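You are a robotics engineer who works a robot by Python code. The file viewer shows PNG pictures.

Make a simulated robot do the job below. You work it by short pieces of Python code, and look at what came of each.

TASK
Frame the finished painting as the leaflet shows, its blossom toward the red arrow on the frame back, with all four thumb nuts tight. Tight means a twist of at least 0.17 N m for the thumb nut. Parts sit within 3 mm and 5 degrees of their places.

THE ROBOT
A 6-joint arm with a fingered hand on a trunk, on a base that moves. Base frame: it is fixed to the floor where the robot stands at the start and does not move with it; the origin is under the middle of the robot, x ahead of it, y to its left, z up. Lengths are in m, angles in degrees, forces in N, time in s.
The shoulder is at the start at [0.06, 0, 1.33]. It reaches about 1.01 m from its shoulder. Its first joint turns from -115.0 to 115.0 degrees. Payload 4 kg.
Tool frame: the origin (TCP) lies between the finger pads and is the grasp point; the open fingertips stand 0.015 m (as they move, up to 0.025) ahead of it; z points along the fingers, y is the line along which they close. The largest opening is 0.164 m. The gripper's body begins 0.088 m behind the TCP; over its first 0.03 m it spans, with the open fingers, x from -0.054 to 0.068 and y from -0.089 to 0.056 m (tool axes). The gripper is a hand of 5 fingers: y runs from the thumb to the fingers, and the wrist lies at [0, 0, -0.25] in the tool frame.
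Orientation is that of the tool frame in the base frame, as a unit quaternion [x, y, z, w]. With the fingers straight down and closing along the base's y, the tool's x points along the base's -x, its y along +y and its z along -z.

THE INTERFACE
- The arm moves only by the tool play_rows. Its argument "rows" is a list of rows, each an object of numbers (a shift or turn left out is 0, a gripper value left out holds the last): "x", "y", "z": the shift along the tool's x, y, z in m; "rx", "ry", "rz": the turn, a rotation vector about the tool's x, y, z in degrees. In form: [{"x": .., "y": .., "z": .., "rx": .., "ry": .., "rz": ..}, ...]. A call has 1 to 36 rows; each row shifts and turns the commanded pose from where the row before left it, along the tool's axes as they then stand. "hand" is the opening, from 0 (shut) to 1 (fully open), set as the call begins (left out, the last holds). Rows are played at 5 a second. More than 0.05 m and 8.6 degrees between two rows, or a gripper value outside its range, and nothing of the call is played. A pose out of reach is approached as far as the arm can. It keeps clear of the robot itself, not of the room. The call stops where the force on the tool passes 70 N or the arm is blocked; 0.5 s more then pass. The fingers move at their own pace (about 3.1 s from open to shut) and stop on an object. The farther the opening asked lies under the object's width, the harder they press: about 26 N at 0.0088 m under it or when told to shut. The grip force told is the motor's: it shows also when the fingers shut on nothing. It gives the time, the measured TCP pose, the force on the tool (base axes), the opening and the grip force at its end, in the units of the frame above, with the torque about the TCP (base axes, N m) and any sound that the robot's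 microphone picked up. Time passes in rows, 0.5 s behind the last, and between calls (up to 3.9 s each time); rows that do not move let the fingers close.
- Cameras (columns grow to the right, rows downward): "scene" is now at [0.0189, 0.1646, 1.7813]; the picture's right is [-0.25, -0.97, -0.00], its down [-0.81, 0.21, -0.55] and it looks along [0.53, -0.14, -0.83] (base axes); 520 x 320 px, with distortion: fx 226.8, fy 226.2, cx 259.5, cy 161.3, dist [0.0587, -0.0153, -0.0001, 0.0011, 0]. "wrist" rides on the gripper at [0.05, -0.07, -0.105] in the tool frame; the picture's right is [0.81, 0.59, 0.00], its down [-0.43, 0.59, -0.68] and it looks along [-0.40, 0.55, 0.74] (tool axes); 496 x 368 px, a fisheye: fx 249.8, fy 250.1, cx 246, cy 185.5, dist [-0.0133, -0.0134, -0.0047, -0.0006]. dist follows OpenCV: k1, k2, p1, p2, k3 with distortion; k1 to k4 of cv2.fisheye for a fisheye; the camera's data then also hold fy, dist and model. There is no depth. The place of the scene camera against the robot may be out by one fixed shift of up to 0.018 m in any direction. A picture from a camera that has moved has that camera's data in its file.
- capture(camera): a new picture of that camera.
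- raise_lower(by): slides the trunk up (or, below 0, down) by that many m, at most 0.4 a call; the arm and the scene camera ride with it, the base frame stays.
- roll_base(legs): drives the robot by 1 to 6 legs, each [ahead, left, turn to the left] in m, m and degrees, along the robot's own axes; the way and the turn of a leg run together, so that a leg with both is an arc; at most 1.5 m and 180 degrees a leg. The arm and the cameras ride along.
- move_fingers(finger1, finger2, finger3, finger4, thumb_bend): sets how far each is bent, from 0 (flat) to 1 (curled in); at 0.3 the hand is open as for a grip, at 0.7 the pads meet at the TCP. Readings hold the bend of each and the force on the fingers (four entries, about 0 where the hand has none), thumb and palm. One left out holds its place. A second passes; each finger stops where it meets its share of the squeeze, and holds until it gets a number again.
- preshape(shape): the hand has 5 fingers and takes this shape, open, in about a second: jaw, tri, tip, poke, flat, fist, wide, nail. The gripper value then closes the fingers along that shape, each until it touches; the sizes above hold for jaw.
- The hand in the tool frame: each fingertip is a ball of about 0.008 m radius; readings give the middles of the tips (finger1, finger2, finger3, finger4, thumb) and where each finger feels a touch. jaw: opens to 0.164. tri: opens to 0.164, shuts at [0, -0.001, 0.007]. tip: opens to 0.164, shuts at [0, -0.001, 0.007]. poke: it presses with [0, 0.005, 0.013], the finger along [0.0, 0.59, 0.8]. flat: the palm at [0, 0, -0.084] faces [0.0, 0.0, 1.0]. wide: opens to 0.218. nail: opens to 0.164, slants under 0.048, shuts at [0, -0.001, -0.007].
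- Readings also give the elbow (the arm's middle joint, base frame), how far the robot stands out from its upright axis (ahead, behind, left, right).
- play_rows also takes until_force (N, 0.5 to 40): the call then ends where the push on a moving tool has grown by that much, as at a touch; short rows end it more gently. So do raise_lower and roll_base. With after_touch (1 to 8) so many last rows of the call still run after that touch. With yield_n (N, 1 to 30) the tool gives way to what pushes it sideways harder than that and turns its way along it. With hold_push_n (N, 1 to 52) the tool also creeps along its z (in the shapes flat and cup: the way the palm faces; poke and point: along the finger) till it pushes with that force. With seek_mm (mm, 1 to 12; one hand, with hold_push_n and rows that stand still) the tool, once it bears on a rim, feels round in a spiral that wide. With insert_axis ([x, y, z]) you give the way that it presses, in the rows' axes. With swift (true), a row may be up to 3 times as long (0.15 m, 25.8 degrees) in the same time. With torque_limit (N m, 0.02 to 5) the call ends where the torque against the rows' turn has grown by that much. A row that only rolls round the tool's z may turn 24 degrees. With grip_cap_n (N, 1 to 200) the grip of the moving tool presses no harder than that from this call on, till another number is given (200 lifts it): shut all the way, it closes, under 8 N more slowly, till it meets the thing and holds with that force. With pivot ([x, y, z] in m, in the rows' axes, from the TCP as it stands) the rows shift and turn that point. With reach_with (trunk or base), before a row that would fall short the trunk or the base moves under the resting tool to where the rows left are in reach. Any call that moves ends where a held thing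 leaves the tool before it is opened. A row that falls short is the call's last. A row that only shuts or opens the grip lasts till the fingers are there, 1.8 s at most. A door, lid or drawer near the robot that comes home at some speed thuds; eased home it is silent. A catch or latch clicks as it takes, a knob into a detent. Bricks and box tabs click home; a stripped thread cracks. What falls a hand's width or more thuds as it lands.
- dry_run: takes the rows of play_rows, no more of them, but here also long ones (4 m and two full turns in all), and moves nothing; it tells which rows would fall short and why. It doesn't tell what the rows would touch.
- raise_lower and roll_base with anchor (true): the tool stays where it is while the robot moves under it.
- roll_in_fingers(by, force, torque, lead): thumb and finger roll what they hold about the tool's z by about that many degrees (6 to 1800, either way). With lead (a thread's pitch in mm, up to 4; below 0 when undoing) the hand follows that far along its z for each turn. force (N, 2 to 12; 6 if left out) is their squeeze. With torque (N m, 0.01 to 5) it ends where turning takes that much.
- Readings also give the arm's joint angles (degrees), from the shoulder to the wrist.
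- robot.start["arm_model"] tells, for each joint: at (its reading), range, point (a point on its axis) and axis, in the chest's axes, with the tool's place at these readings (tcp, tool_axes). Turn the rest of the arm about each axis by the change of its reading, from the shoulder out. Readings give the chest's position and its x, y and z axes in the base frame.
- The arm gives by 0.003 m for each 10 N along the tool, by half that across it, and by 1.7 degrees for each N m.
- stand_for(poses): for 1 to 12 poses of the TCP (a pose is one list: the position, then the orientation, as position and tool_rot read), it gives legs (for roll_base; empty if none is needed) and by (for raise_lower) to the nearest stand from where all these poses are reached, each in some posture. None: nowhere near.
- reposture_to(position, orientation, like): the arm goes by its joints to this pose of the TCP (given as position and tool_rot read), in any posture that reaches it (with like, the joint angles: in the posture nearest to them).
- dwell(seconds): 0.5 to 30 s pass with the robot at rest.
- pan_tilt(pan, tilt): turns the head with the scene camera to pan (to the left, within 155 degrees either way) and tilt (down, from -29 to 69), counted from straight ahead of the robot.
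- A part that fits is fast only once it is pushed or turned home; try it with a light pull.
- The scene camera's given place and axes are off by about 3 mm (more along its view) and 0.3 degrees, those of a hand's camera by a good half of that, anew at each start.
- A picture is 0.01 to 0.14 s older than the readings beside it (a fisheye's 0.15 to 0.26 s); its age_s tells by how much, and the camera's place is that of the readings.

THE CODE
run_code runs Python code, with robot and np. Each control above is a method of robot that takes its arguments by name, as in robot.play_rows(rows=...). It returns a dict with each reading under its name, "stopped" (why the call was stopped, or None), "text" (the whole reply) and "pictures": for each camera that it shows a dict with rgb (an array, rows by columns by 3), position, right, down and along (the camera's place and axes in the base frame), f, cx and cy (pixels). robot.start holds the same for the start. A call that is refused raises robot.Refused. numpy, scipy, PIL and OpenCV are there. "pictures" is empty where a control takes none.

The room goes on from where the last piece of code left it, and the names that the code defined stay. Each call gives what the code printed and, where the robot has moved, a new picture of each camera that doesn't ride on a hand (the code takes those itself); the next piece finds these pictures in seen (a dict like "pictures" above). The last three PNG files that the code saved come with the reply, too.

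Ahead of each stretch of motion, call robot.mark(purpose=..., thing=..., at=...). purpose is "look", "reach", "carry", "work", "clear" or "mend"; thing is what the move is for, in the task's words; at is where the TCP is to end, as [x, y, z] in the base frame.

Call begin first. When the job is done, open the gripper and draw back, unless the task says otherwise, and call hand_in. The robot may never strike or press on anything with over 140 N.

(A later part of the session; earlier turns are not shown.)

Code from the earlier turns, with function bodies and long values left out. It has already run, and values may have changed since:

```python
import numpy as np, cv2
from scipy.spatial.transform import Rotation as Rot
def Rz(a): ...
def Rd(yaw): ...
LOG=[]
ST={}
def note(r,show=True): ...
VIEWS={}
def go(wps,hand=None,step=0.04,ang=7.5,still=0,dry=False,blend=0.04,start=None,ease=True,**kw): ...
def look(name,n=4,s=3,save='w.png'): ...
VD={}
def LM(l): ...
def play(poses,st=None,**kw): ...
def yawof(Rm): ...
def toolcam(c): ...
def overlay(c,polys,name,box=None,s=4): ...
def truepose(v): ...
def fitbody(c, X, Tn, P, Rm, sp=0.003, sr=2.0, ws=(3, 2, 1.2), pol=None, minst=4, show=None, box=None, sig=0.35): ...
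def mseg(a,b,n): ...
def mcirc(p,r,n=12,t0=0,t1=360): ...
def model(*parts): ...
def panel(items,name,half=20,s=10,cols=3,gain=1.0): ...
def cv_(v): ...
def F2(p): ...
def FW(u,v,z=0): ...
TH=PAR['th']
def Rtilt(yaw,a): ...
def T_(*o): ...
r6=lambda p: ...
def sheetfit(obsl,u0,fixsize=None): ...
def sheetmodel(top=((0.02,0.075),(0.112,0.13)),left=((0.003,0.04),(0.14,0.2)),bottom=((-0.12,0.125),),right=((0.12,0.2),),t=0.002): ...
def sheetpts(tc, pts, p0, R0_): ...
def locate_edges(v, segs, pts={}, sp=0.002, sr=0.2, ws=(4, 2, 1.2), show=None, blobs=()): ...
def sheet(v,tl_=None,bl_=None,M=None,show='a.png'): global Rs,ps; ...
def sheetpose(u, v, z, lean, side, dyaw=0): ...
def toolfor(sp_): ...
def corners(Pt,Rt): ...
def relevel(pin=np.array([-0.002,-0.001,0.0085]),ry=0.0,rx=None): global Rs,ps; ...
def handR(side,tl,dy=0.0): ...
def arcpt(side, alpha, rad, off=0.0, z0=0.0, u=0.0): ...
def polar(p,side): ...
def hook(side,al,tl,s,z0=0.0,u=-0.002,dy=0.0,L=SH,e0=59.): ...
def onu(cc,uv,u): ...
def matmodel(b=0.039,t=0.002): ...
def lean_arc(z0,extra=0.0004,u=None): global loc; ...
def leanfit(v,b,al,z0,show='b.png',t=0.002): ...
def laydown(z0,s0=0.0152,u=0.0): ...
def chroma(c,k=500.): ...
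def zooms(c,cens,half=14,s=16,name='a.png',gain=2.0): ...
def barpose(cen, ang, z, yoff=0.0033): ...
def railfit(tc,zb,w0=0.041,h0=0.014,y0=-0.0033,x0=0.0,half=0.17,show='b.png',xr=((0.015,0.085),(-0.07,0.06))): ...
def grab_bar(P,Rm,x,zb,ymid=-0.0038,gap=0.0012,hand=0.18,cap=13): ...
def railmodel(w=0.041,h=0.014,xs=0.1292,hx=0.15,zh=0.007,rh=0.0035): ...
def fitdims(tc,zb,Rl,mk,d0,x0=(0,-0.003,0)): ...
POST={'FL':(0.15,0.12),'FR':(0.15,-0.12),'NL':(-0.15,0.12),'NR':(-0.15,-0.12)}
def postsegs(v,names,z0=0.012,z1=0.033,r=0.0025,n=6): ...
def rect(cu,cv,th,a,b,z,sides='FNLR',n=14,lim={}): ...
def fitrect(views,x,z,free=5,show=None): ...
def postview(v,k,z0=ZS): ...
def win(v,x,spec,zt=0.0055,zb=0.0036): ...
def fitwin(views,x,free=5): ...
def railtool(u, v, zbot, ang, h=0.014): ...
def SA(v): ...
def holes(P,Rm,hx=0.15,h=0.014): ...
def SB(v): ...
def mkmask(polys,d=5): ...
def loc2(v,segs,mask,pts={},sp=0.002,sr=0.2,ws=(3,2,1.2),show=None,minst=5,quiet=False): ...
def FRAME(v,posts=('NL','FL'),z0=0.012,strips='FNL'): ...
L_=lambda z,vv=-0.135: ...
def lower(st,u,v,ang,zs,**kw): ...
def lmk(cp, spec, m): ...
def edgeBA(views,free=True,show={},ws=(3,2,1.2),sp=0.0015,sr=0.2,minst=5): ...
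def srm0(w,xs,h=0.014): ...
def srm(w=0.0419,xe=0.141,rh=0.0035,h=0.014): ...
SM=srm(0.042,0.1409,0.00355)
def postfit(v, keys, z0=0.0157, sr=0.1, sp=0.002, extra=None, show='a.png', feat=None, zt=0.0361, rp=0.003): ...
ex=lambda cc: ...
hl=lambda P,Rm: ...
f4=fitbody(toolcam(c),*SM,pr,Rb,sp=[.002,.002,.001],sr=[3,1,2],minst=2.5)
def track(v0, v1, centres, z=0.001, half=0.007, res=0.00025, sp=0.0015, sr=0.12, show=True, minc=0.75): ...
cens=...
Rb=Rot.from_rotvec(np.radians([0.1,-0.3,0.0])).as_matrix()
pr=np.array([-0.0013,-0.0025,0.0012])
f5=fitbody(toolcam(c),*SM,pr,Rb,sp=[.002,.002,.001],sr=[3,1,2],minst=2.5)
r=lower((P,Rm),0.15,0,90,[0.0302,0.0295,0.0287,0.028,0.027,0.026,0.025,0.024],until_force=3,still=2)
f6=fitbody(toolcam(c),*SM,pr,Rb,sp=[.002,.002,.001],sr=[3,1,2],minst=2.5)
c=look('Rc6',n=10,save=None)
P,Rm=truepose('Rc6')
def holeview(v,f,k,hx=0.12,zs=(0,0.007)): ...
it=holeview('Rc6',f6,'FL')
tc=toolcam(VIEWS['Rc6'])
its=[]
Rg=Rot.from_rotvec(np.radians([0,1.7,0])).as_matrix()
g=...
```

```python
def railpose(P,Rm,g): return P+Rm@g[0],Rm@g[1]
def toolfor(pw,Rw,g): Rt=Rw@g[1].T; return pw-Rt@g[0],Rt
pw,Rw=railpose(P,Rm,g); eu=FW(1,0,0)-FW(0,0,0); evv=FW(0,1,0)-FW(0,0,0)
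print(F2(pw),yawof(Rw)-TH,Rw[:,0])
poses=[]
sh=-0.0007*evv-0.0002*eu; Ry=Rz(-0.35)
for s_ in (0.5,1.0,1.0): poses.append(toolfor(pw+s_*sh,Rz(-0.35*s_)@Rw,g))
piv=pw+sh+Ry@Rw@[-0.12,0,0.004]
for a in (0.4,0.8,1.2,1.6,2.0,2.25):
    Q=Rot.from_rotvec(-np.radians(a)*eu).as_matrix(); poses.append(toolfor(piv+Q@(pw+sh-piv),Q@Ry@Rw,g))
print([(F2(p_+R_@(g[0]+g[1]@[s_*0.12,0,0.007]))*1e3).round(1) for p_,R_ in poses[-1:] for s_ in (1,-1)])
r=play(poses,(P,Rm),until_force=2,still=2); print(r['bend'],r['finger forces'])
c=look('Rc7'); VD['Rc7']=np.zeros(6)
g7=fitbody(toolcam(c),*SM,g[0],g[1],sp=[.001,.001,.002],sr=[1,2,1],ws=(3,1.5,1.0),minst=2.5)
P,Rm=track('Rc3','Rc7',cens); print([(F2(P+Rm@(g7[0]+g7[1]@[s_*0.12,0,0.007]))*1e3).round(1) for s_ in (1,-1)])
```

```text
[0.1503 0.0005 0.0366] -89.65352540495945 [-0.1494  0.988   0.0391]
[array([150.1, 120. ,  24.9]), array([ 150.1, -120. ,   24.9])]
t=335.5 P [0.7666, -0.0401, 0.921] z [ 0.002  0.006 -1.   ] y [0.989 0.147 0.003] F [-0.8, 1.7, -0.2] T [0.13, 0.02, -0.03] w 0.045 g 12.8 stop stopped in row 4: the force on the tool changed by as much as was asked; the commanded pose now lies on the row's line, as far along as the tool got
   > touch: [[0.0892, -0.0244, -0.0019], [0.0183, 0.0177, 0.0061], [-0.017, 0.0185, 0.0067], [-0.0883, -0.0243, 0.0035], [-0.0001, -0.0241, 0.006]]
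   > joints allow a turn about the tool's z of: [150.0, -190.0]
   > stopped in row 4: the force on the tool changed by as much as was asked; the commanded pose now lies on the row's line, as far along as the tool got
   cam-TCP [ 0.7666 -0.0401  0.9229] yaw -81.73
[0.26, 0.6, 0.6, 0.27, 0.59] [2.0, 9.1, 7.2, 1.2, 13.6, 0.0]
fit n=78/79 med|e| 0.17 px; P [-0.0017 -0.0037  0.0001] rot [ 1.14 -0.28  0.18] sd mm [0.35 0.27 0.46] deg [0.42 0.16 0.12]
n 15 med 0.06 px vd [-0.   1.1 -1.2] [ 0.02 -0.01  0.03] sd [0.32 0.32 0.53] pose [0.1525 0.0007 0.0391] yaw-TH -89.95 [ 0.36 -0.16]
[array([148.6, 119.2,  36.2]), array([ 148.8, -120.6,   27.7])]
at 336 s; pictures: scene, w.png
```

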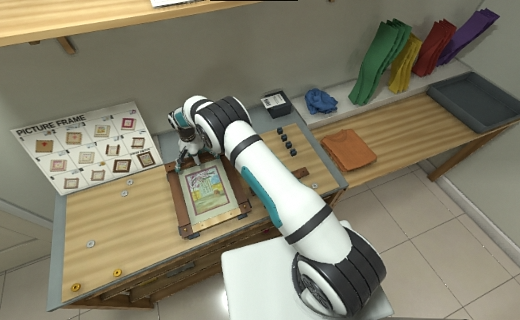

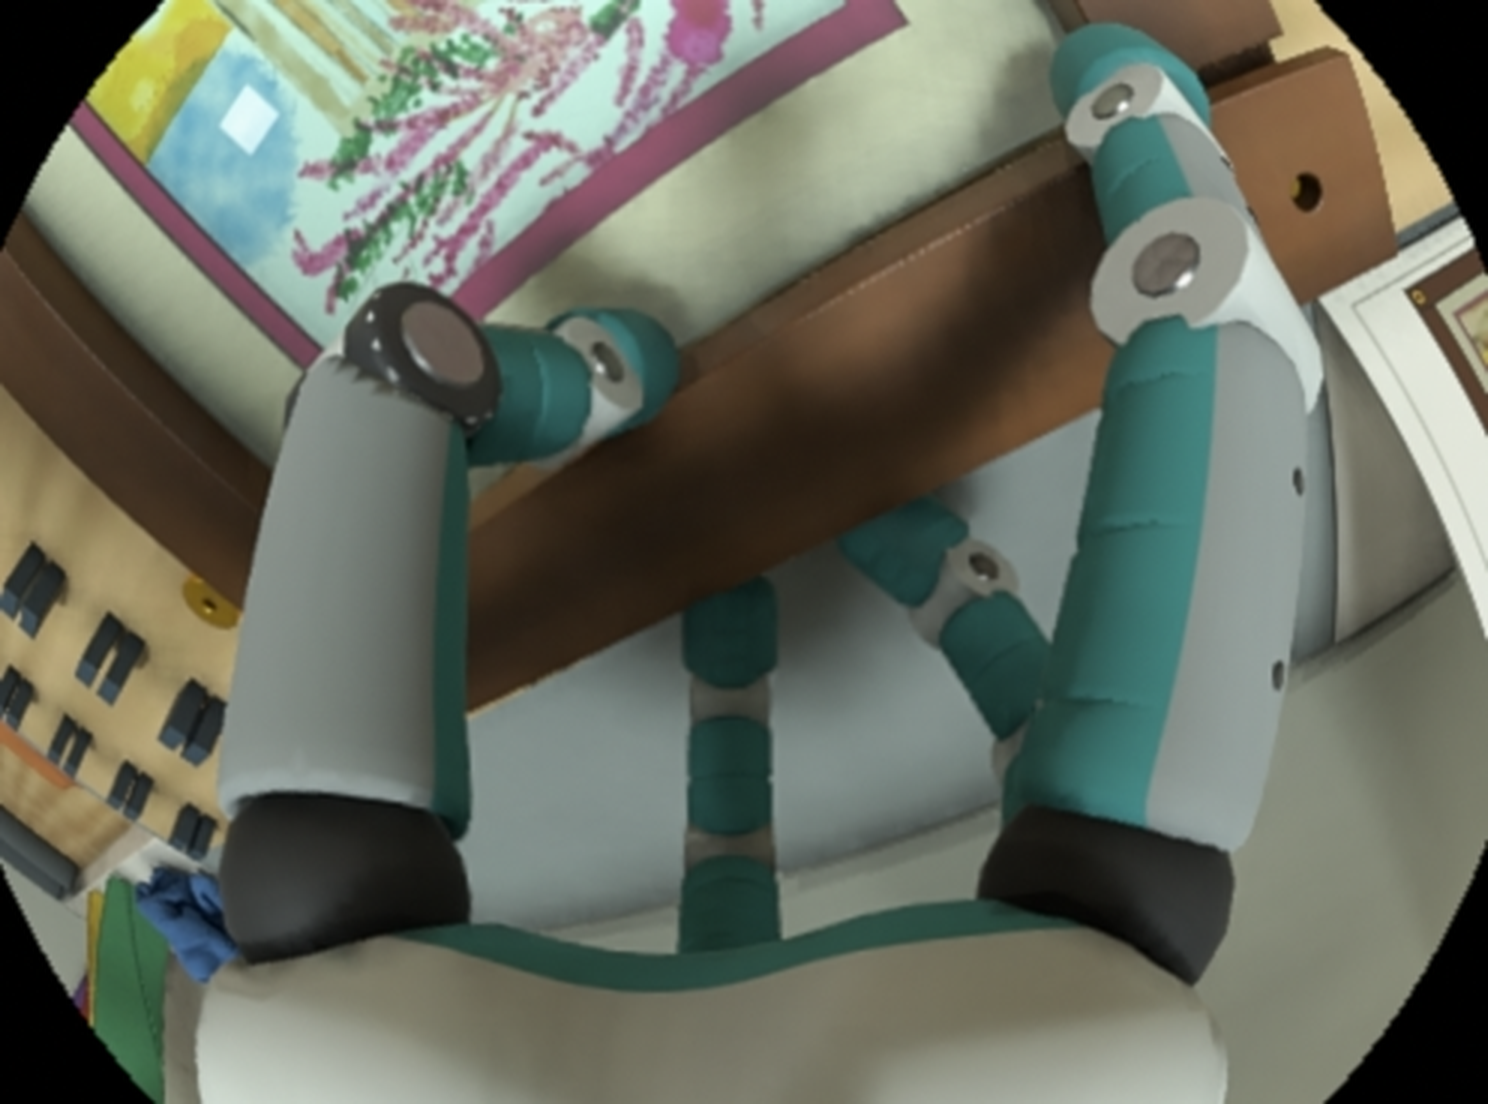

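```python
c=look('Rc7',n=12,save=None)
def srm_top(w=0.042,xe=0.1409,rh=0.00355):
    return model(mseg((0.02,-w/2,0),(0.06,-w/2,0),8),mseg((0.118,-w/2,0),(0.136,-w/2,0),5),mseg((-0.048,-w/2,0),(-0.03,-w/2,0),5),
                 mseg((-0.085,w/2,0),(-0.035,w/2,0),12),mseg((0.032,w/2,0),(0.066,w/2,0),10),mseg((0.118,w/2,0),(0.137,w/2,0),6),
                 mseg((xe,-0.017,0),(xe,0.018,0),10),mcirc((0.12,0,0),rh,14,-120,120))
SMT=srm_top()
G={}
for v in ('Rc5','Rc6','Rc7'):
    G[v]=fitbody(toolcam(VIEWS[v]),*SMT,f5[0],f5[1] if v=='Rc5' else g[1],sp=[.0004,.0003,.001],sr=[0.3,2,1],ws=(1.5,1.2,1.0),minst=2.5)
    P,Rm=truepose(v); print([(F2(P+Rm@(G[v][0]+G[v][1]@[s_*0.12,0,0.007]))*1e3).round(1) for s_ in (1,-1)])
panel([holeview(v,G[v],'FL') for v in G],'a.png',half=12,s=20,cols=3,gain=2.2)
print(LOG[-1]['ft_force'],LOG[-1]['ft_torque'])
```

```text
fit n=70/70 med|e| 0.09 px; P [-0.0007 -0.0022  0.0023] rot [ 0.01 -0.08  0.06] sd mm [0.23 0.18 0.29] deg [0.22 0.13 0.09]
[array([150.3, 121.2,  37.3]), array([ 151.1, -118.8,   36.5])]
fit n=70/70 med|e| 0.09 px; P [-0.0008 -0.0023  0.0024] rot [-0.08 -0.07  0.06] sd mm [0.23 0.19 0.3 ] deg [0.23 0.14 0.09]
[array([149.6, 120.7,  34.3]), array([ 150.8, -119.1,   25.2])]
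fit n=70/70 med|e| 0.07 px; P [-0.0007 -0.0026  0.002 ] rot [-0.15 -0.01  0.04] sd mm [0.24 0.22 0.35] deg [0.25 0.14 0.09]
[array([149.5, 120.2,  34.9]), array([ 150.5, -119.6,   25.3])]
[-0.8, 1.7, -0.2] [0.13, 0.02, -0.03]
at 336 s; pictures: a.png
```

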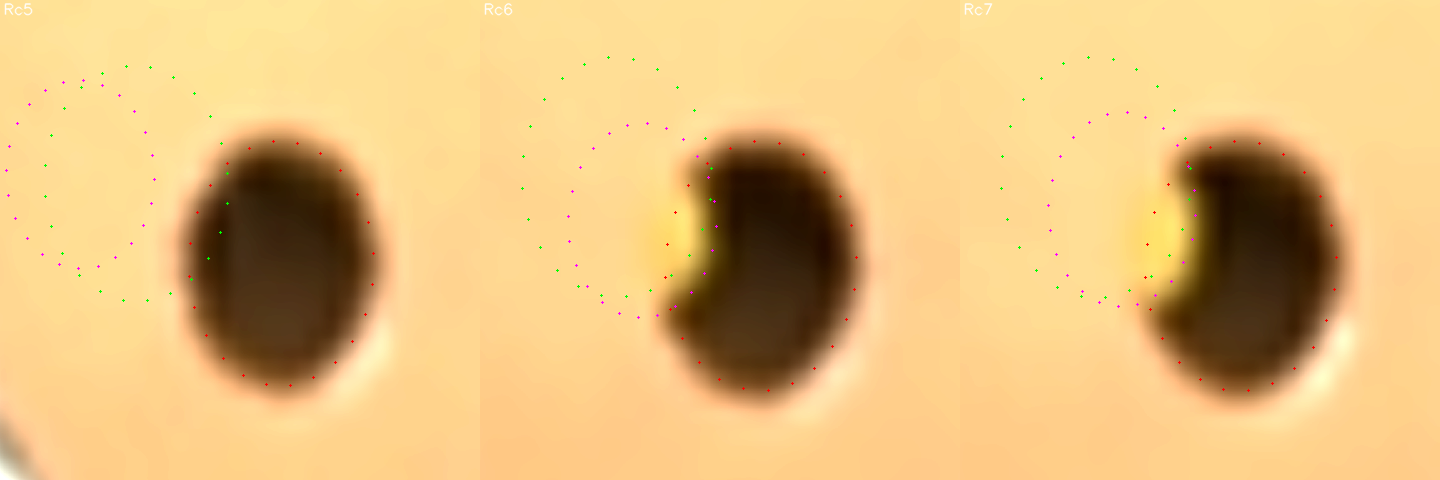

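```python
g=G['Rc7']; P,Rm=truepose('Rc7'); pw,Rw=railpose(P,Rm,g)
piv=pw+Rw@[-0.12,0,0.004]; poses=[]
for yw,a,dv in ((-0.25,0.0,0.0003),(-0.5,0.15,0.0004),(-0.65,0.4,0.0004),(-0.7,0.7,0.0004),(-0.6,1.1,0.0004)):
    Q=Rot.from_rotvec(-np.radians(a)*eu).as_matrix()@Rz(yw); poses.append(toolfor(piv+Q@(pw-piv)+dv*evv,Q@Rw,g))
r=play(poses,(P,Rm),until_force=4,still=2); print(r['bend'],r['finger forces'])
def state(v,g0,ref='Rc3',cens_=None):
    VD[v]=np.zeros(6); G[v]=fitbody(toolcam(VIEWS[v]),*SMT,g0[0],g0[1],sp=[.0005,.0004,.001],sr=[0.4,2,1],ws=(3,1.5,1.0),minst=2.5)
    P,Rm=track(ref,v,cens_ or cens); print([(F2(P+Rm@(G[v][0]+G[v][1]@[s_*0.12,0,0.007]))*1e3).round(1) for s_ in (1,-1)]); return P,Rm
c=look('Rc8',n=8,save=None); P,Rm=state('Rc8',g)
panel([holeview(v,G[v],'FL') for v in ('Rc7','Rc8')],'a.png',half=12,s=20,cols=2,gain=2.0)
```

```text
t=337.1 P [0.7671, -0.0413, 0.9192] z [ 0.011 -0.015 -1.   ] y [0.991 0.131 0.009] F [0.2, 3.6, -0.7] T [0.04, 0.0, 0.05] w 0.0453 g 13.0 stop None
   > mean force: [0.41, 2.45, -1.34]
   > touch: [[0.0891, -0.0256, -0.0009], [0.018, 0.0183, 0.0058], [-0.0174, 0.0181, 0.0057], [-0.0893, -0.0235, 0.0043], [-0.0003, -0.0241, 0.0057]]
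   > joints allow a turn about the tool's z of: [150.0, -190.0]
   cam-TCP [ 0.7677 -0.0397  0.9212] yaw -82.49
[0.26, 0.6, 0.6, 0.27, 0.59] [2.2, 9.2, 7.5, 0.7, 13.2, 0.0]
fit n=70/70 med|e| 0.11 px; P [-0.0006 -0.0025  0.0023] rot [ 0.05 -0.07 -0.32] sd mm [0.27 0.2  0.33] deg [0.27 0.15 0.1 ]
n 16 med 0.06 px vd [-0.3  0.9 -1.7] [ 0.04 -0.01  0.  ] sd [0.32 0.33 0.54] pose [0.1532 0.0008 0.0369] yaw-TH -90.75 [-0.74 -0.71]
[array([151.4, 120.3,  29.9]), array([ 150.4, -119.7,   25.4])]
at 337 s; pictures: scene, a.png
```

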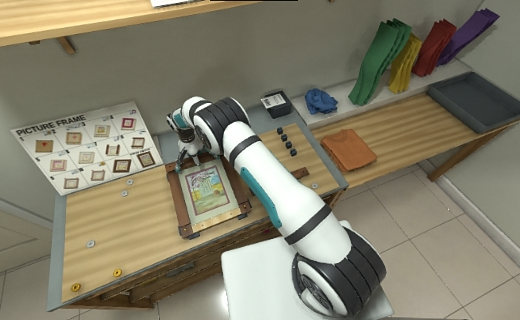

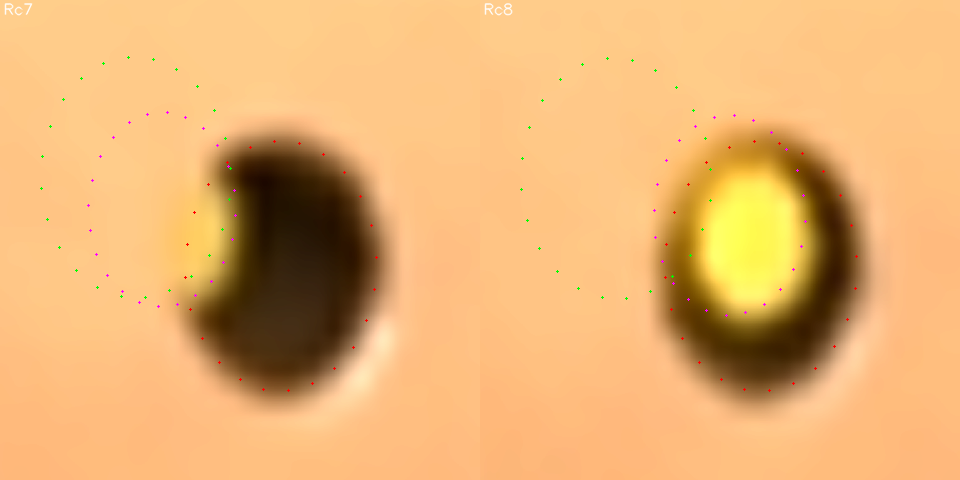

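```python
g=G['Rc8']; pr,Rb=g; pw,Rw=railpose(P,Rm,g)
T0=railtool(0.1508,0.0008,0.0185,90)
rv=Rot.from_matrix(T0[1]@Rm.T).as_rotvec()
poses=[(P+(T0[0]-P)*s_+(0.0004*evv if s_<0.5 else 0),Rot.from_rotvec(rv*s_).as_matrix()@Rm) for s_ in (0.33,0.66,1.0)]
poses+=[railtool(0.1508,0.0008,z,90) for z in (0.0172,0.016,0.015,0.014,0.0125,0.011,0.010,0.009,0.008,0.007,0.006)]
r=play(poses,(P,Rm),until_force=5,still=2); print(r['bend'],r['finger forces'])
c=look('Rc9',n=6); P,Rm=state('Rc9',g)
```

```text
t=339.1 P [0.768, -0.0397, 0.9166] z [-0.005 -0.03  -1.   ] y [ 0.991  0.135 -0.009] F [-0.1, 1.1, -0.1] T [0.03, 0.02, 0.05] w 0.0453 g 13.1 stop stopped in row 7: the force on the tool changed by as much as was asked; the commanded pose now lies on the row's line, as far along as the tool got
   > touch: [[0.0913, -0.0241, 0.0006], [0.0183, 0.0179, 0.0062], [-0.0183, 0.0173, 0.0056], [-0.089, -0.0239, 0.0041], [0.0, -0.0232, 0.006]]
   > joints allow a turn about the tool's z of: [150.0, -190.0]
   > stopped in row 7: the force on the tool changed by as much as was asked; the commanded pose now lies on the row's line, as far along as the tool got
   cam-TCP [ 0.7687 -0.0381  0.9157] yaw -82.38
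[0.26, 0.6, 0.6, 0.27, 0.59] [2.2, 8.9, 7.4, 1.4, 13.3, 0.1]
fit n=70/70 med|e| 0.14 px; P [-0.0006 -0.0027  0.0021] rot [ 0.14 -0.46  0.35] sd mm [0.32 0.22 0.35] deg [0.28 0.16 0.11]
n 15 med 0.05 px vd [-0.6 -0.3  1.1] [-0.01  0.01  0.03] sd [0.32 0.32 0.53] pose [0.154  0.0012 0.0342] yaw-TH -90.60 [-1.59  0.35]
[array([152.2, 120.5,  24.9]), array([ 150.3, -119.5,   25.3])]
at 339 s; pictures: scene, w.png
```

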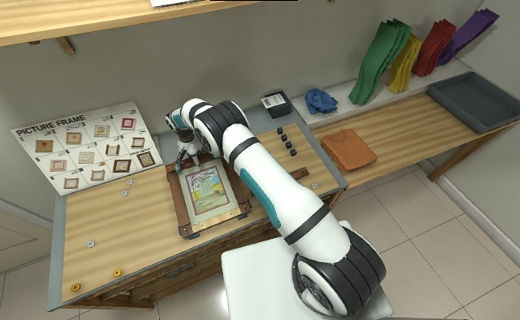

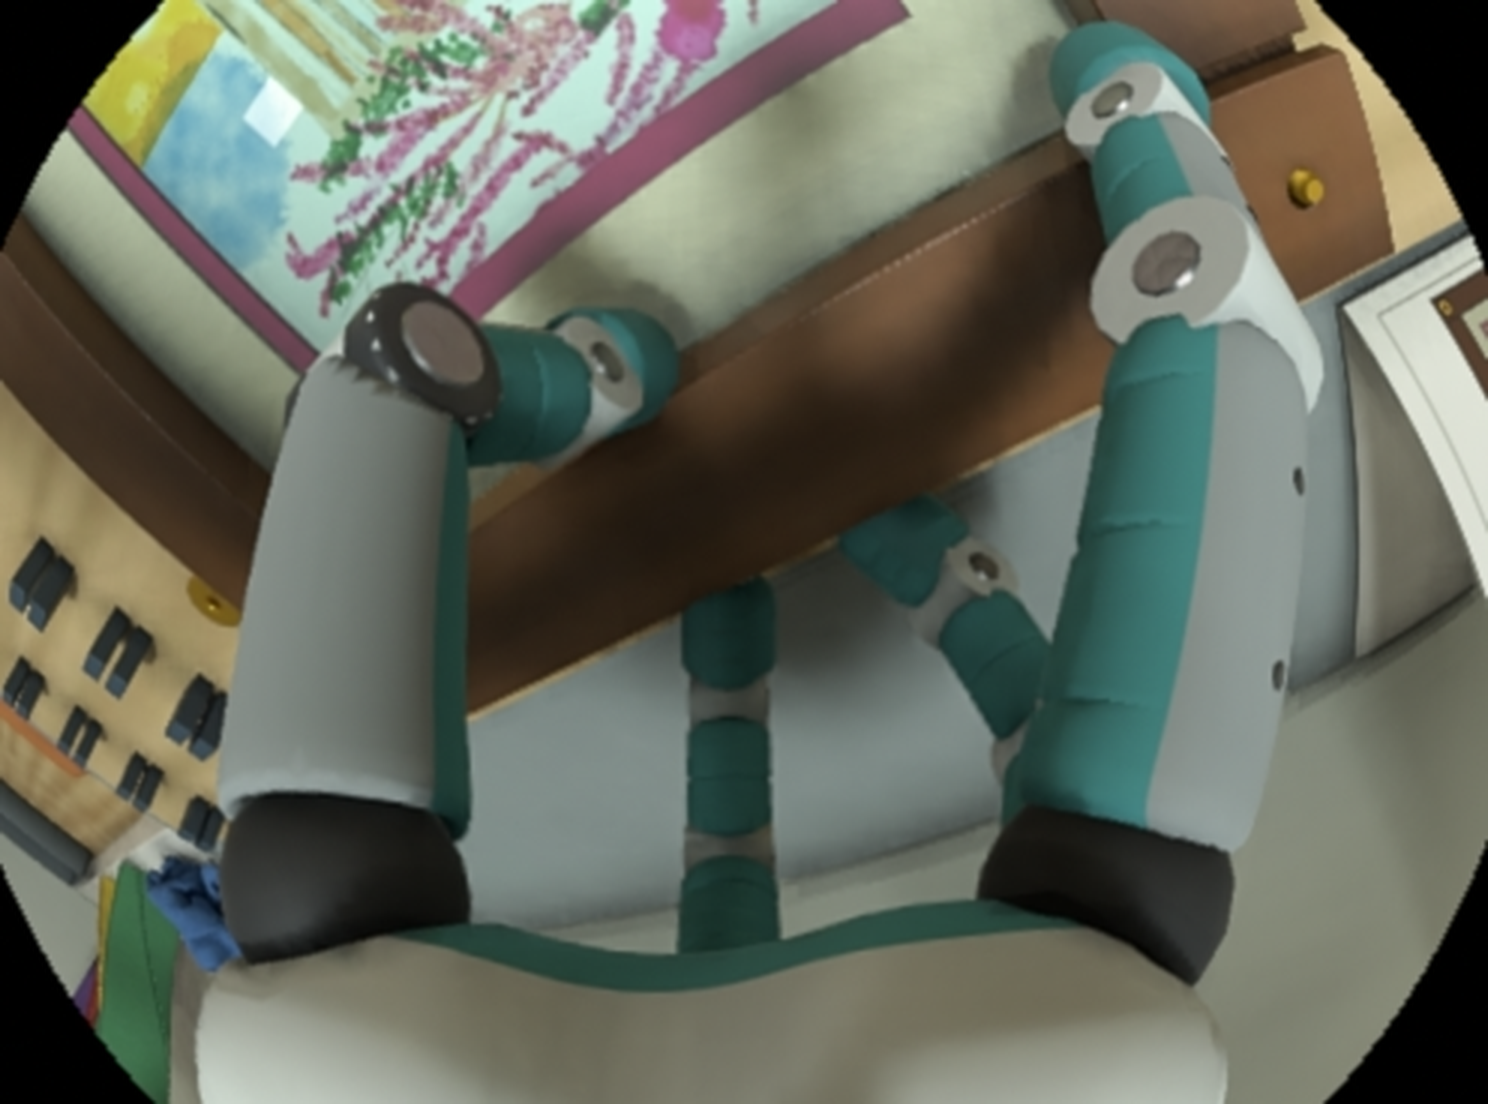

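```python
g=G['Rc9']; pr,Rb=g; pw,Rw=railpose(P,Rm,g)
Q=Rz(0.5); sh=0.0005*evv+0.0003*eu
poses=[toolfor(pw+0.5*sh,Rz(0.25)@Rw,g)]+[toolfor(pw+sh+[0,0,-dz],Q@Rw,g) for dz in (0,0.001,0.002,0.003,0.004,0.005,0.0065,0.008,0.009,0.010,0.011,0.012)]
r=play(poses,(P,Rm),until_force=5,still=2); print(r['bend'],r['finger forces'])
c=look('Rc10',n=6); P,Rm=state('Rc10',g)
```

```text
t=340.9 P [0.7682, -0.0393, 0.9168] z [-0.001 -0.026 -1.   ] y [ 0.99   0.142 -0.005] F [1.2, -1.2, 0.6] T [0.18, 0.06, -0.04] w 0.044 g 13.1 stop stopped in row 7: the force on the tool changed by as much as was asked; the commanded pose now lies on the row's line, as far along as the tool got
   > touch: [[0.0939, -0.0265, 0.0047], [0.0182, 0.0189, 0.0061], [-0.0184, 0.0178, 0.0063], [-0.0886, -0.0241, 0.0051], [0.0005, -0.0244, 0.0062]]
   > joints allow a turn about the tool's z of: [150.0, -190.0]
   > stopped in row 7: the force on the tool changed by as much as was asked; the commanded pose now lies on the row's line, as far along as the tool got
   cam-TCP [ 0.7683 -0.0375  0.9168] yaw -81.91
[0.26, 0.6, 0.6, 0.27, 0.59] [3.4, 8.7, 7.3, 1.1, 13.1, 0.0]
fit n=70/70 med|e| 0.11 px; P [-0.0007 -0.0025  0.0025] rot [ 0.41  0.2  -0.1 ] sd mm [0.31 0.24 0.39] deg [0.32 0.15 0.1 ]
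n 16 med 0.05 px vd [-0.6  0.3 -0.1] [0.01 0.01 0.04] sd [0.32 0.31 0.5 ] pose [0.1538 0.0024 0.0341] yaw-TH -90.13 [-1.5  -0.02]
[array([151. , 121.6,  24.9]), array([ 151.4, -118.4,   24.3])]
at 341 s; pictures: scene, w.png
```

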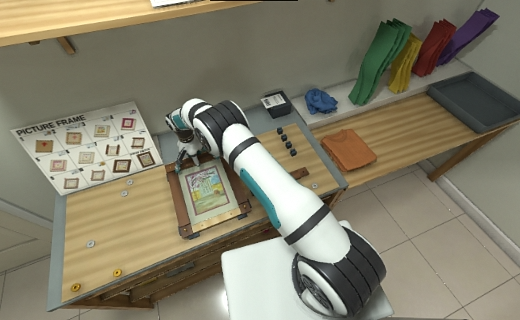

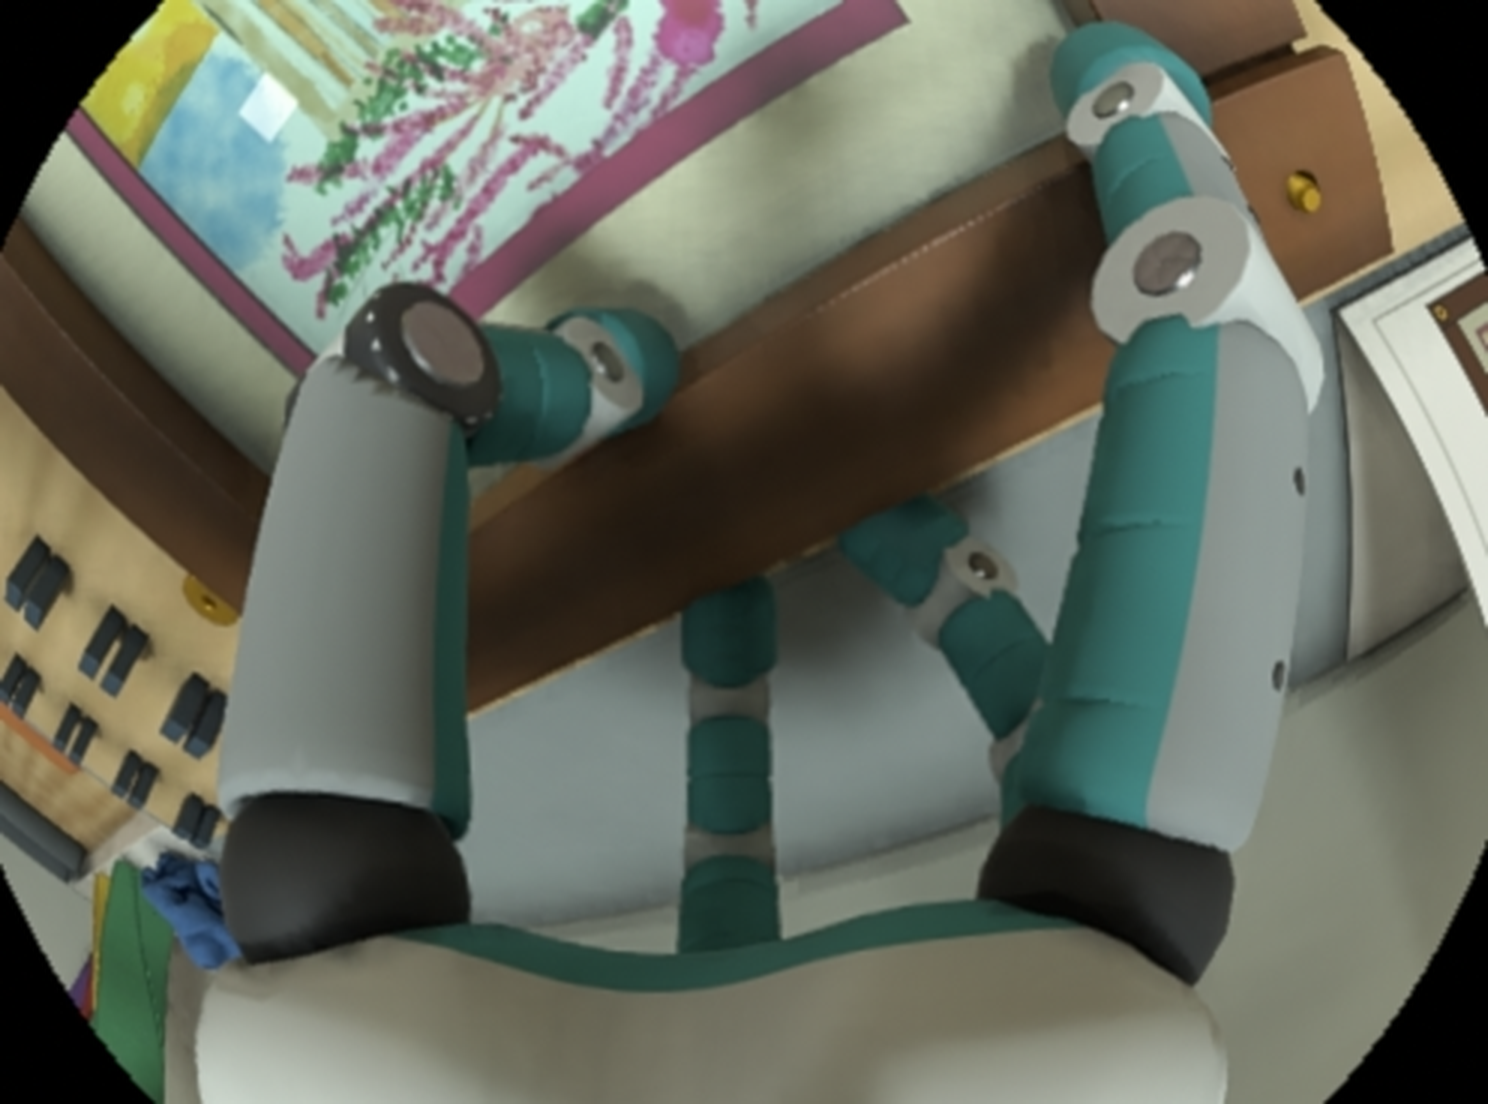

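```python
sh=0.0006*eu-0.0006*evv
r=play([(P+sh*0.5+[0,0,0.0005],Rm),(P+sh+[0,0,0.001],Rm)],(P,Rm))
robot.mark(purpose='clear',thing='first short dark rail',at=[float(a) for a in P+[0,0,0.04]])
r=note(robot.play_rows(rows=[dict(x=0.0),dict(z=-0.0005),dict(z=-0.001),dict(z=-0.001)],hand=0.33)); print(r['bend'],r['fingertips'],r['finger forces'])
c=look('Rc11',n=6); VD['Rc11']=np.zeros(6); P,Rm=track('Rc3','Rc11',cens)
pw,Rw=FW(0.151,0.001,0.0227),Rd(TH-90)
gg=fitbody(toolcam(c),*SMT,Rm.T@(pw-P),Rm.T@Rw,sp=[.001,.001,.004],sr=[1,2,0.5],ws=(4,2,1.0),minst=2.5,show='b.png')
print([(F2(P+Rm@(gg[0]+gg[1]@[s_*0.12,0,0.007]))*1e3).round(1) for s_ in (1,-1)])
```

```text
t=341.3 P [0.7672, -0.0395, 0.9148] z [ 0.001 -0.03  -1.   ] y [ 0.99   0.142 -0.004] F [-0.4, 0.5, 1.1] T [0.16, 0.08, 0.0] w 0.044 g 13.0 stop None
   > touch: [[0.0939, -0.0268, 0.0056], [0.0179, 0.0175, 0.0055], [-0.0176, 0.0184, 0.0058], [-0.0884, -0.0235, 0.0051], [0.0001, -0.0243, 0.0052]]
   > joints allow a turn about the tool's z of: [150.0, -190.0]
   cam-TCP [ 0.7683 -0.0392  0.9178] yaw -81.82
t=343.4 P [0.7665, -0.0397, 0.919] z [ 0.002 -0.031 -1.   ] y [ 0.99   0.142 -0.002] F [-1.1, 0.0, -0.2] T [-0.03, 0.01, 0.02] w 0.0549 g 0.0 stop None
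   > joints allow a turn about the tool's z of: [150.0, -190.0]
[0.1, 0.57, 0.57, 0.12, 0.57] [[0.1075, -0.0354, -0.0071], [0.0213, 0.0278, 0.0051], [-0.0202, 0.0274, 0.0061], [-0.107, -0.0346, -0.0062], [0.001, -0.0358, 0.0071]] [0.0, 0.0, 0.0, 0.0, 0.0, 0.0]
n 14 med 0.06 px vd [0.3 0.1 0.5] [-0.   -0.    0.02] sd [0.32 0.33 0.53] pose [0.1538 0.0014 0.036 ] yaw-TH -90.11 [-1.89 -0.1 ]
fit n=64/70 med|e| 0.12 px; P [ 0.0007 -0.0027  0.0154] rot [-0.62 -0.52  0.39] sd mm [0.6  0.34 0.66] deg [0.58 0.21 0.13]
[array([151.9, 121.5,  12.5]), array([ 150.3, -118.5,   14.7])]
at 343 s; pictures: scene, w.png, b.png
```

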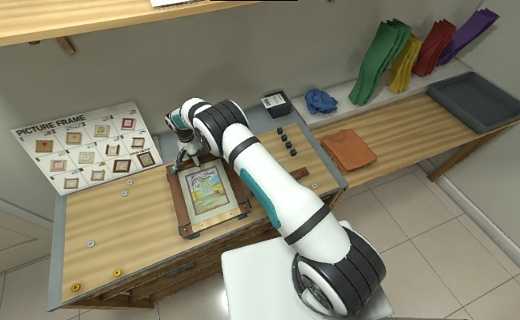

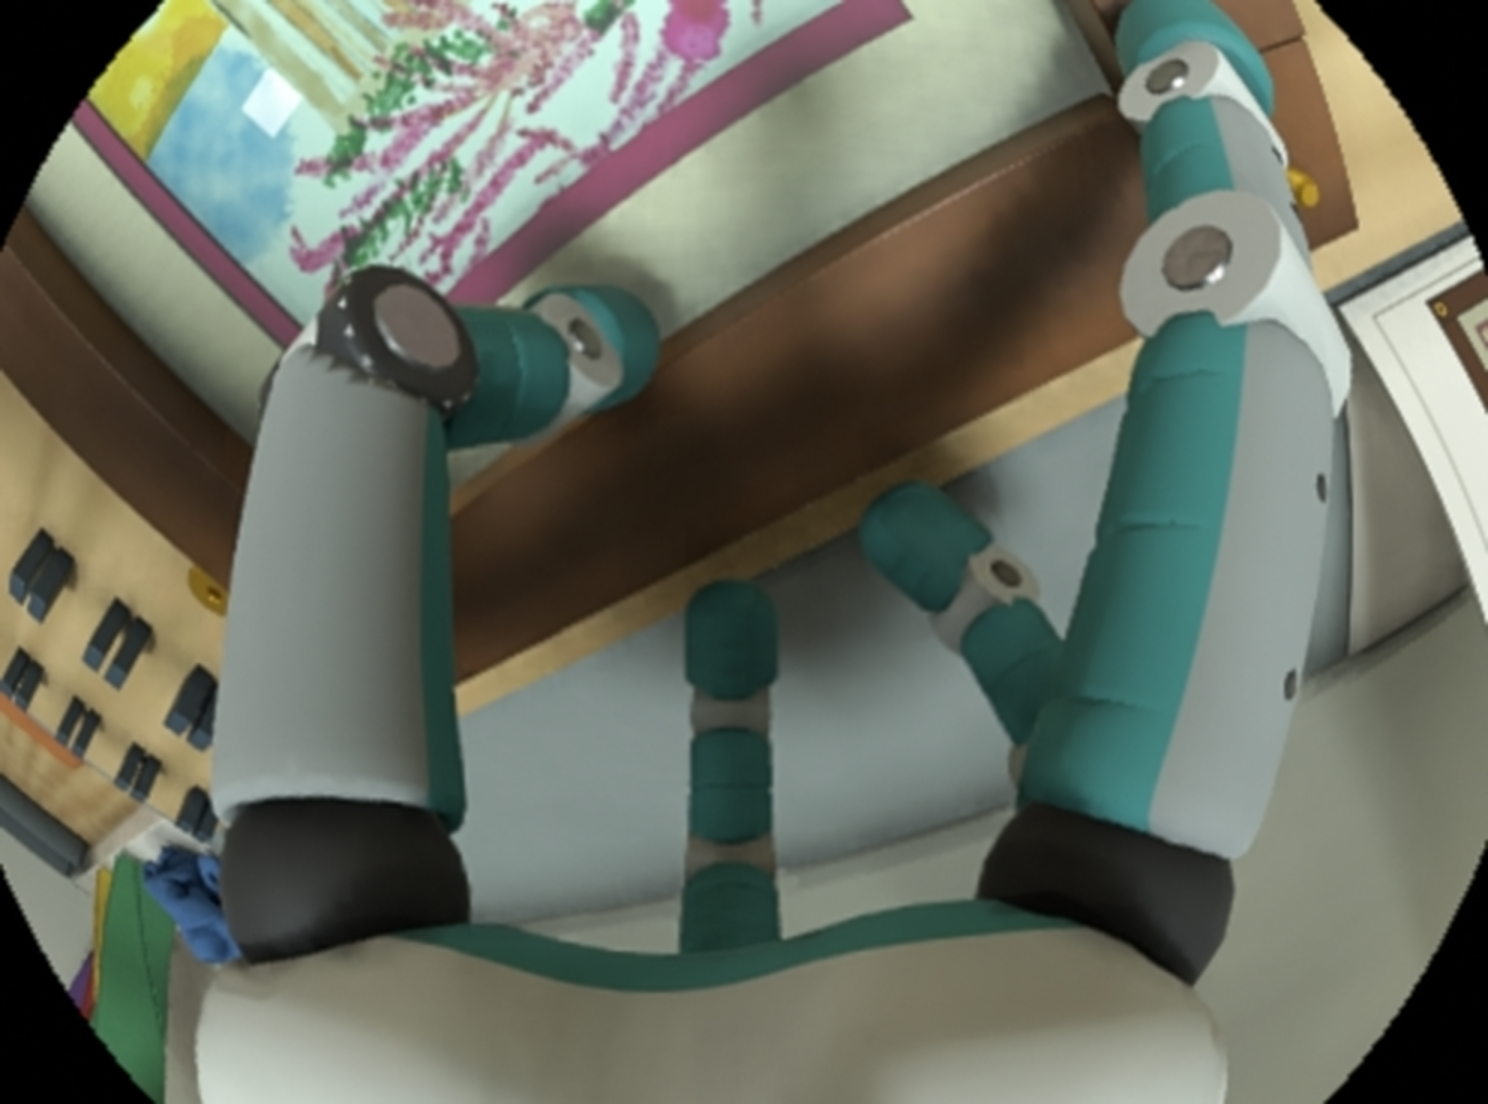

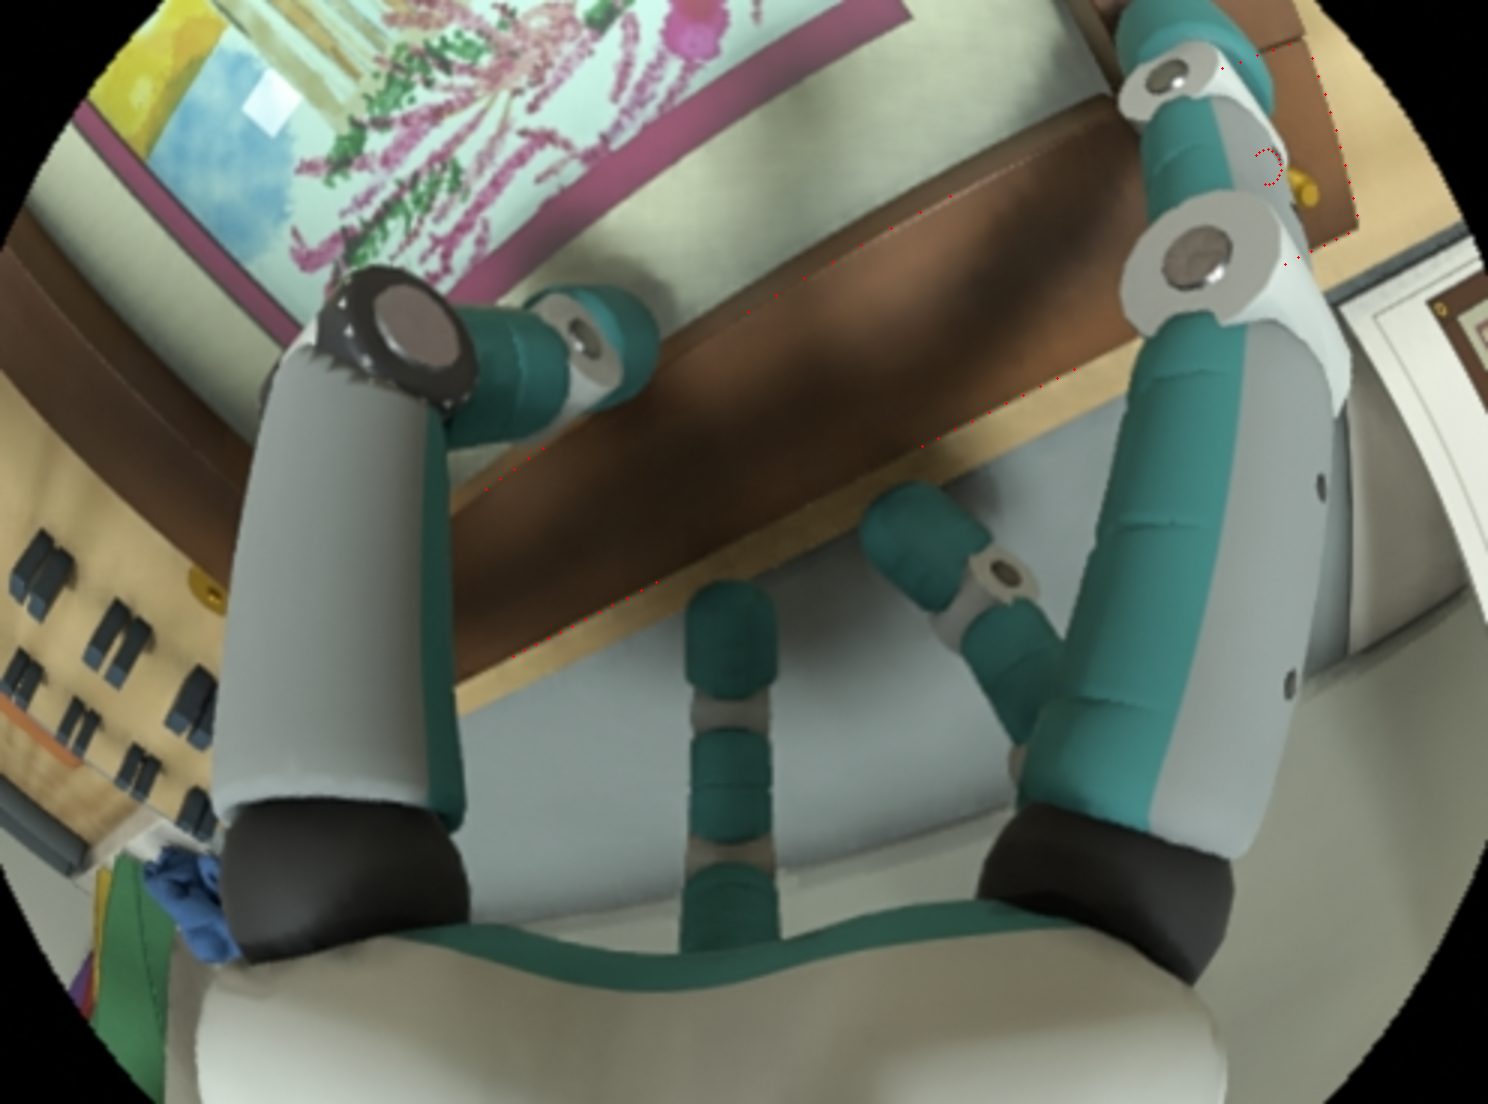

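```python
Pt,Rt=barpose((-0.085,-0.313),90.45,0.032,0.0038)
robot.mark(purpose='reach',thing='second short dark rail',at=[float(a) for a in Pt-[0,0,0.028]])
A=P+[0,0,0.038]; B=Pt+[0,0,0.035]
wps=[(A,Rd(yawof(Rm))),(B,Rt),(Pt,Rt)]
go(wps,start=(P,Rm),step=0.035,ang=3,blend=0.02,dry=True)
r=go(wps,start=(P,Rm),step=0.035,ang=3,blend=0.02,still=3)
c=look('Rd1')
```

```text
16 rows every row is in reach
fingertips at the last pose, as now bent (base frame): [[0.529, -0.284, 0.922], [0.606, -0.36, 0.909], [0.613, -0.401, 0.909], [0.564, -0.496, 0.921], [0.547, -0.391, 0.908]]
t=348.0 P [0.5813, -0.3849, 0.9147] z [-0.007 -0.002 -1.   ] y [ 0.987  0.161 -0.007] F [-0.4, 0.4, 0.6] T [-0.01, 0.05, -0.02] w 0.0552 g 0.1 stop None
   > mean force: [-0.31, 0.27, -0.02]
   > joints allow a turn about the tool's z of: [190.0, -150.0]
   cam-TCP [ 0.5836 -0.3843  0.916 ] err mm [ 3.2 -1.4  1.4] deg [-0.03  0.2   0.35]
at 348 s; pictures: scene, w.png
```

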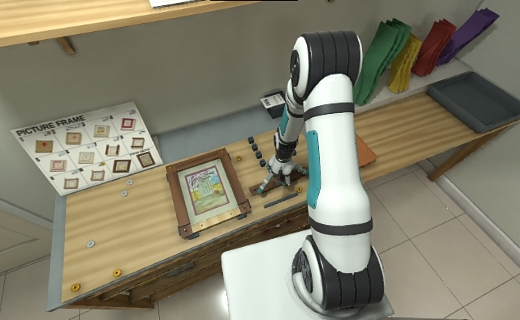

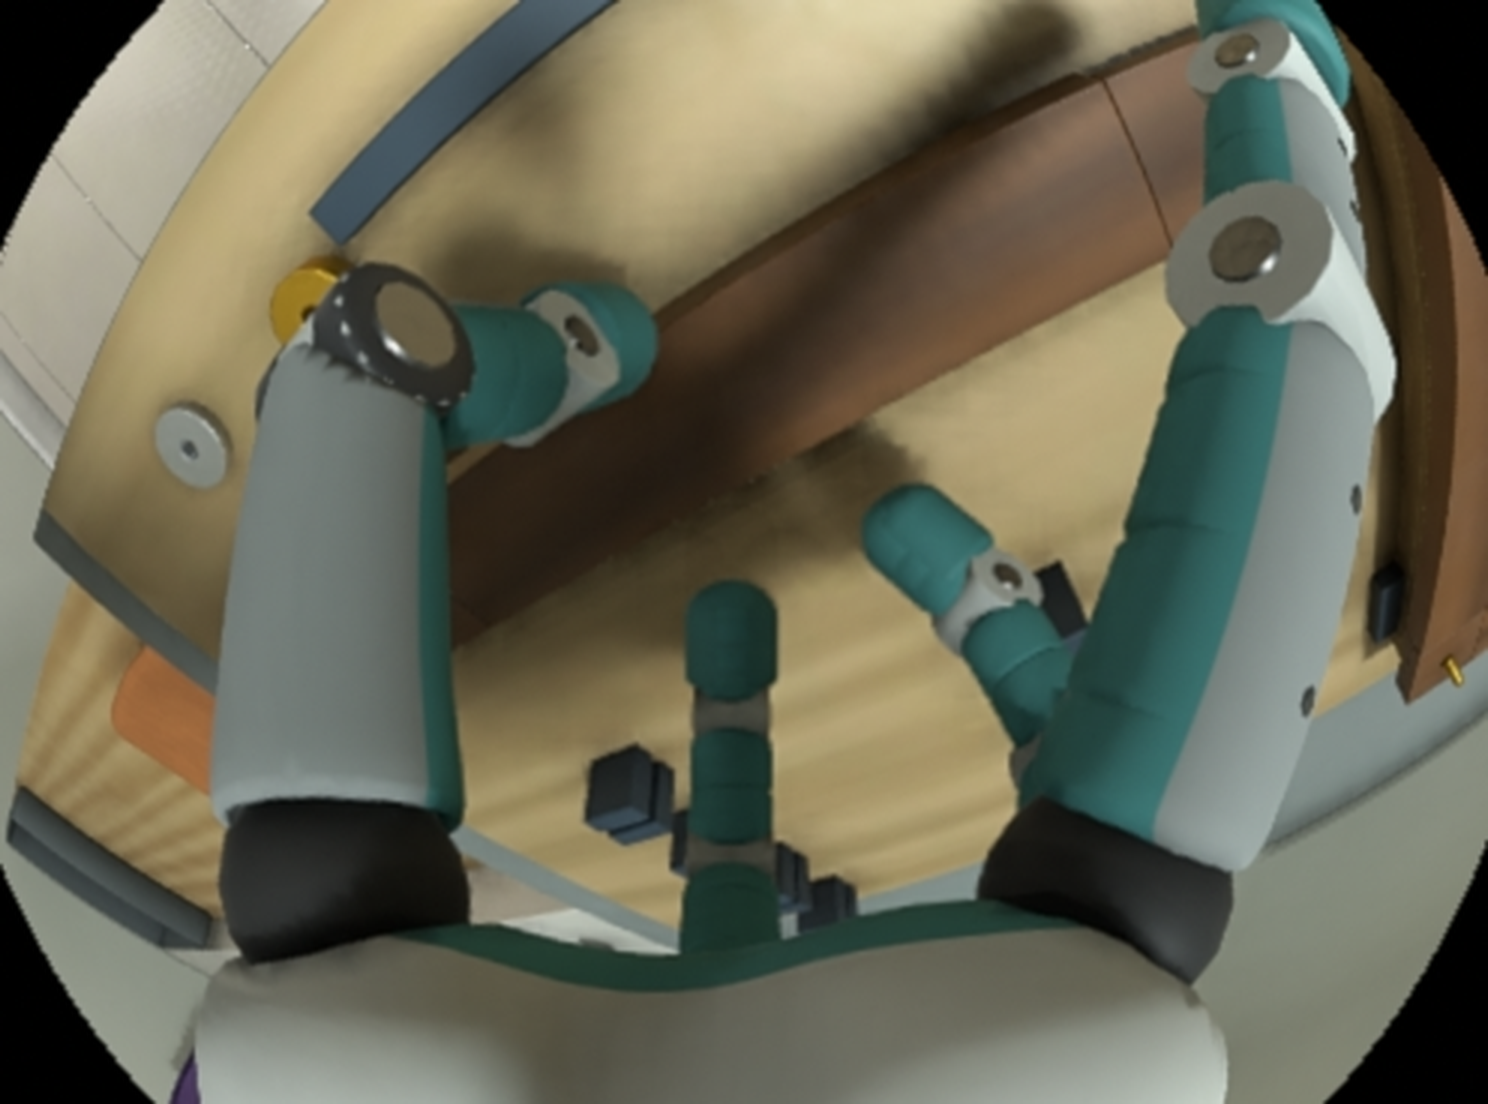

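```python
VD['Rd1']=np.zeros(6); P,Rm=truepose('Rd1'); print(P,ST['position'])
tc=toolcam(VIEWS['Rd1']); Rl=Rm.T@Rd(yawof(Rm))
for zb in (0.0445,0.0453,0.046): x=fitdims(tc,zb,Rl,srm0,(0.042,0.0986),x0=(0.001,-0.0038,0))
zb=0.0453; x=fitdims(tc,zb,Rl,srm0,(0.042,0.0986),x0=(0.001,-0.0038,0))
X,Tn=srm0(*x[3:]); overlay(tc,[((X-[0,0,0.014])@(Rl@Rz(np.degrees(x[2]))).T+[x[0],x[1],zb],(255,0,0))],'b.png',None,3)
zooms(VIEWS['Rd1'],[(193,445),(1440,665)],half=24,s=12,gain=1.3)
```

```text
[ 0.5836 -0.3843  0.916 ] [0.5813, -0.3849, 0.9147]
zb 44.5 med 0.150 cost 21.9 [ 2.36 -4.49] 0.6 [40.98 98.  ]
zb 45.3 med 0.137 cost 20.8 [ 2.08 -4.12] 0.59 [41.21 98.57]
zb 46.0 med 0.142 cost 20.7 [ 1.84 -3.82] 0.59 [41.46 99.07]
zb 45.3 med 0.137 cost 20.8 [ 2.08 -4.12] 0.59 [41.21 98.57]
box (40, 124)
box (456, 197)
at 348 s; pictures: b.png, a.png
```

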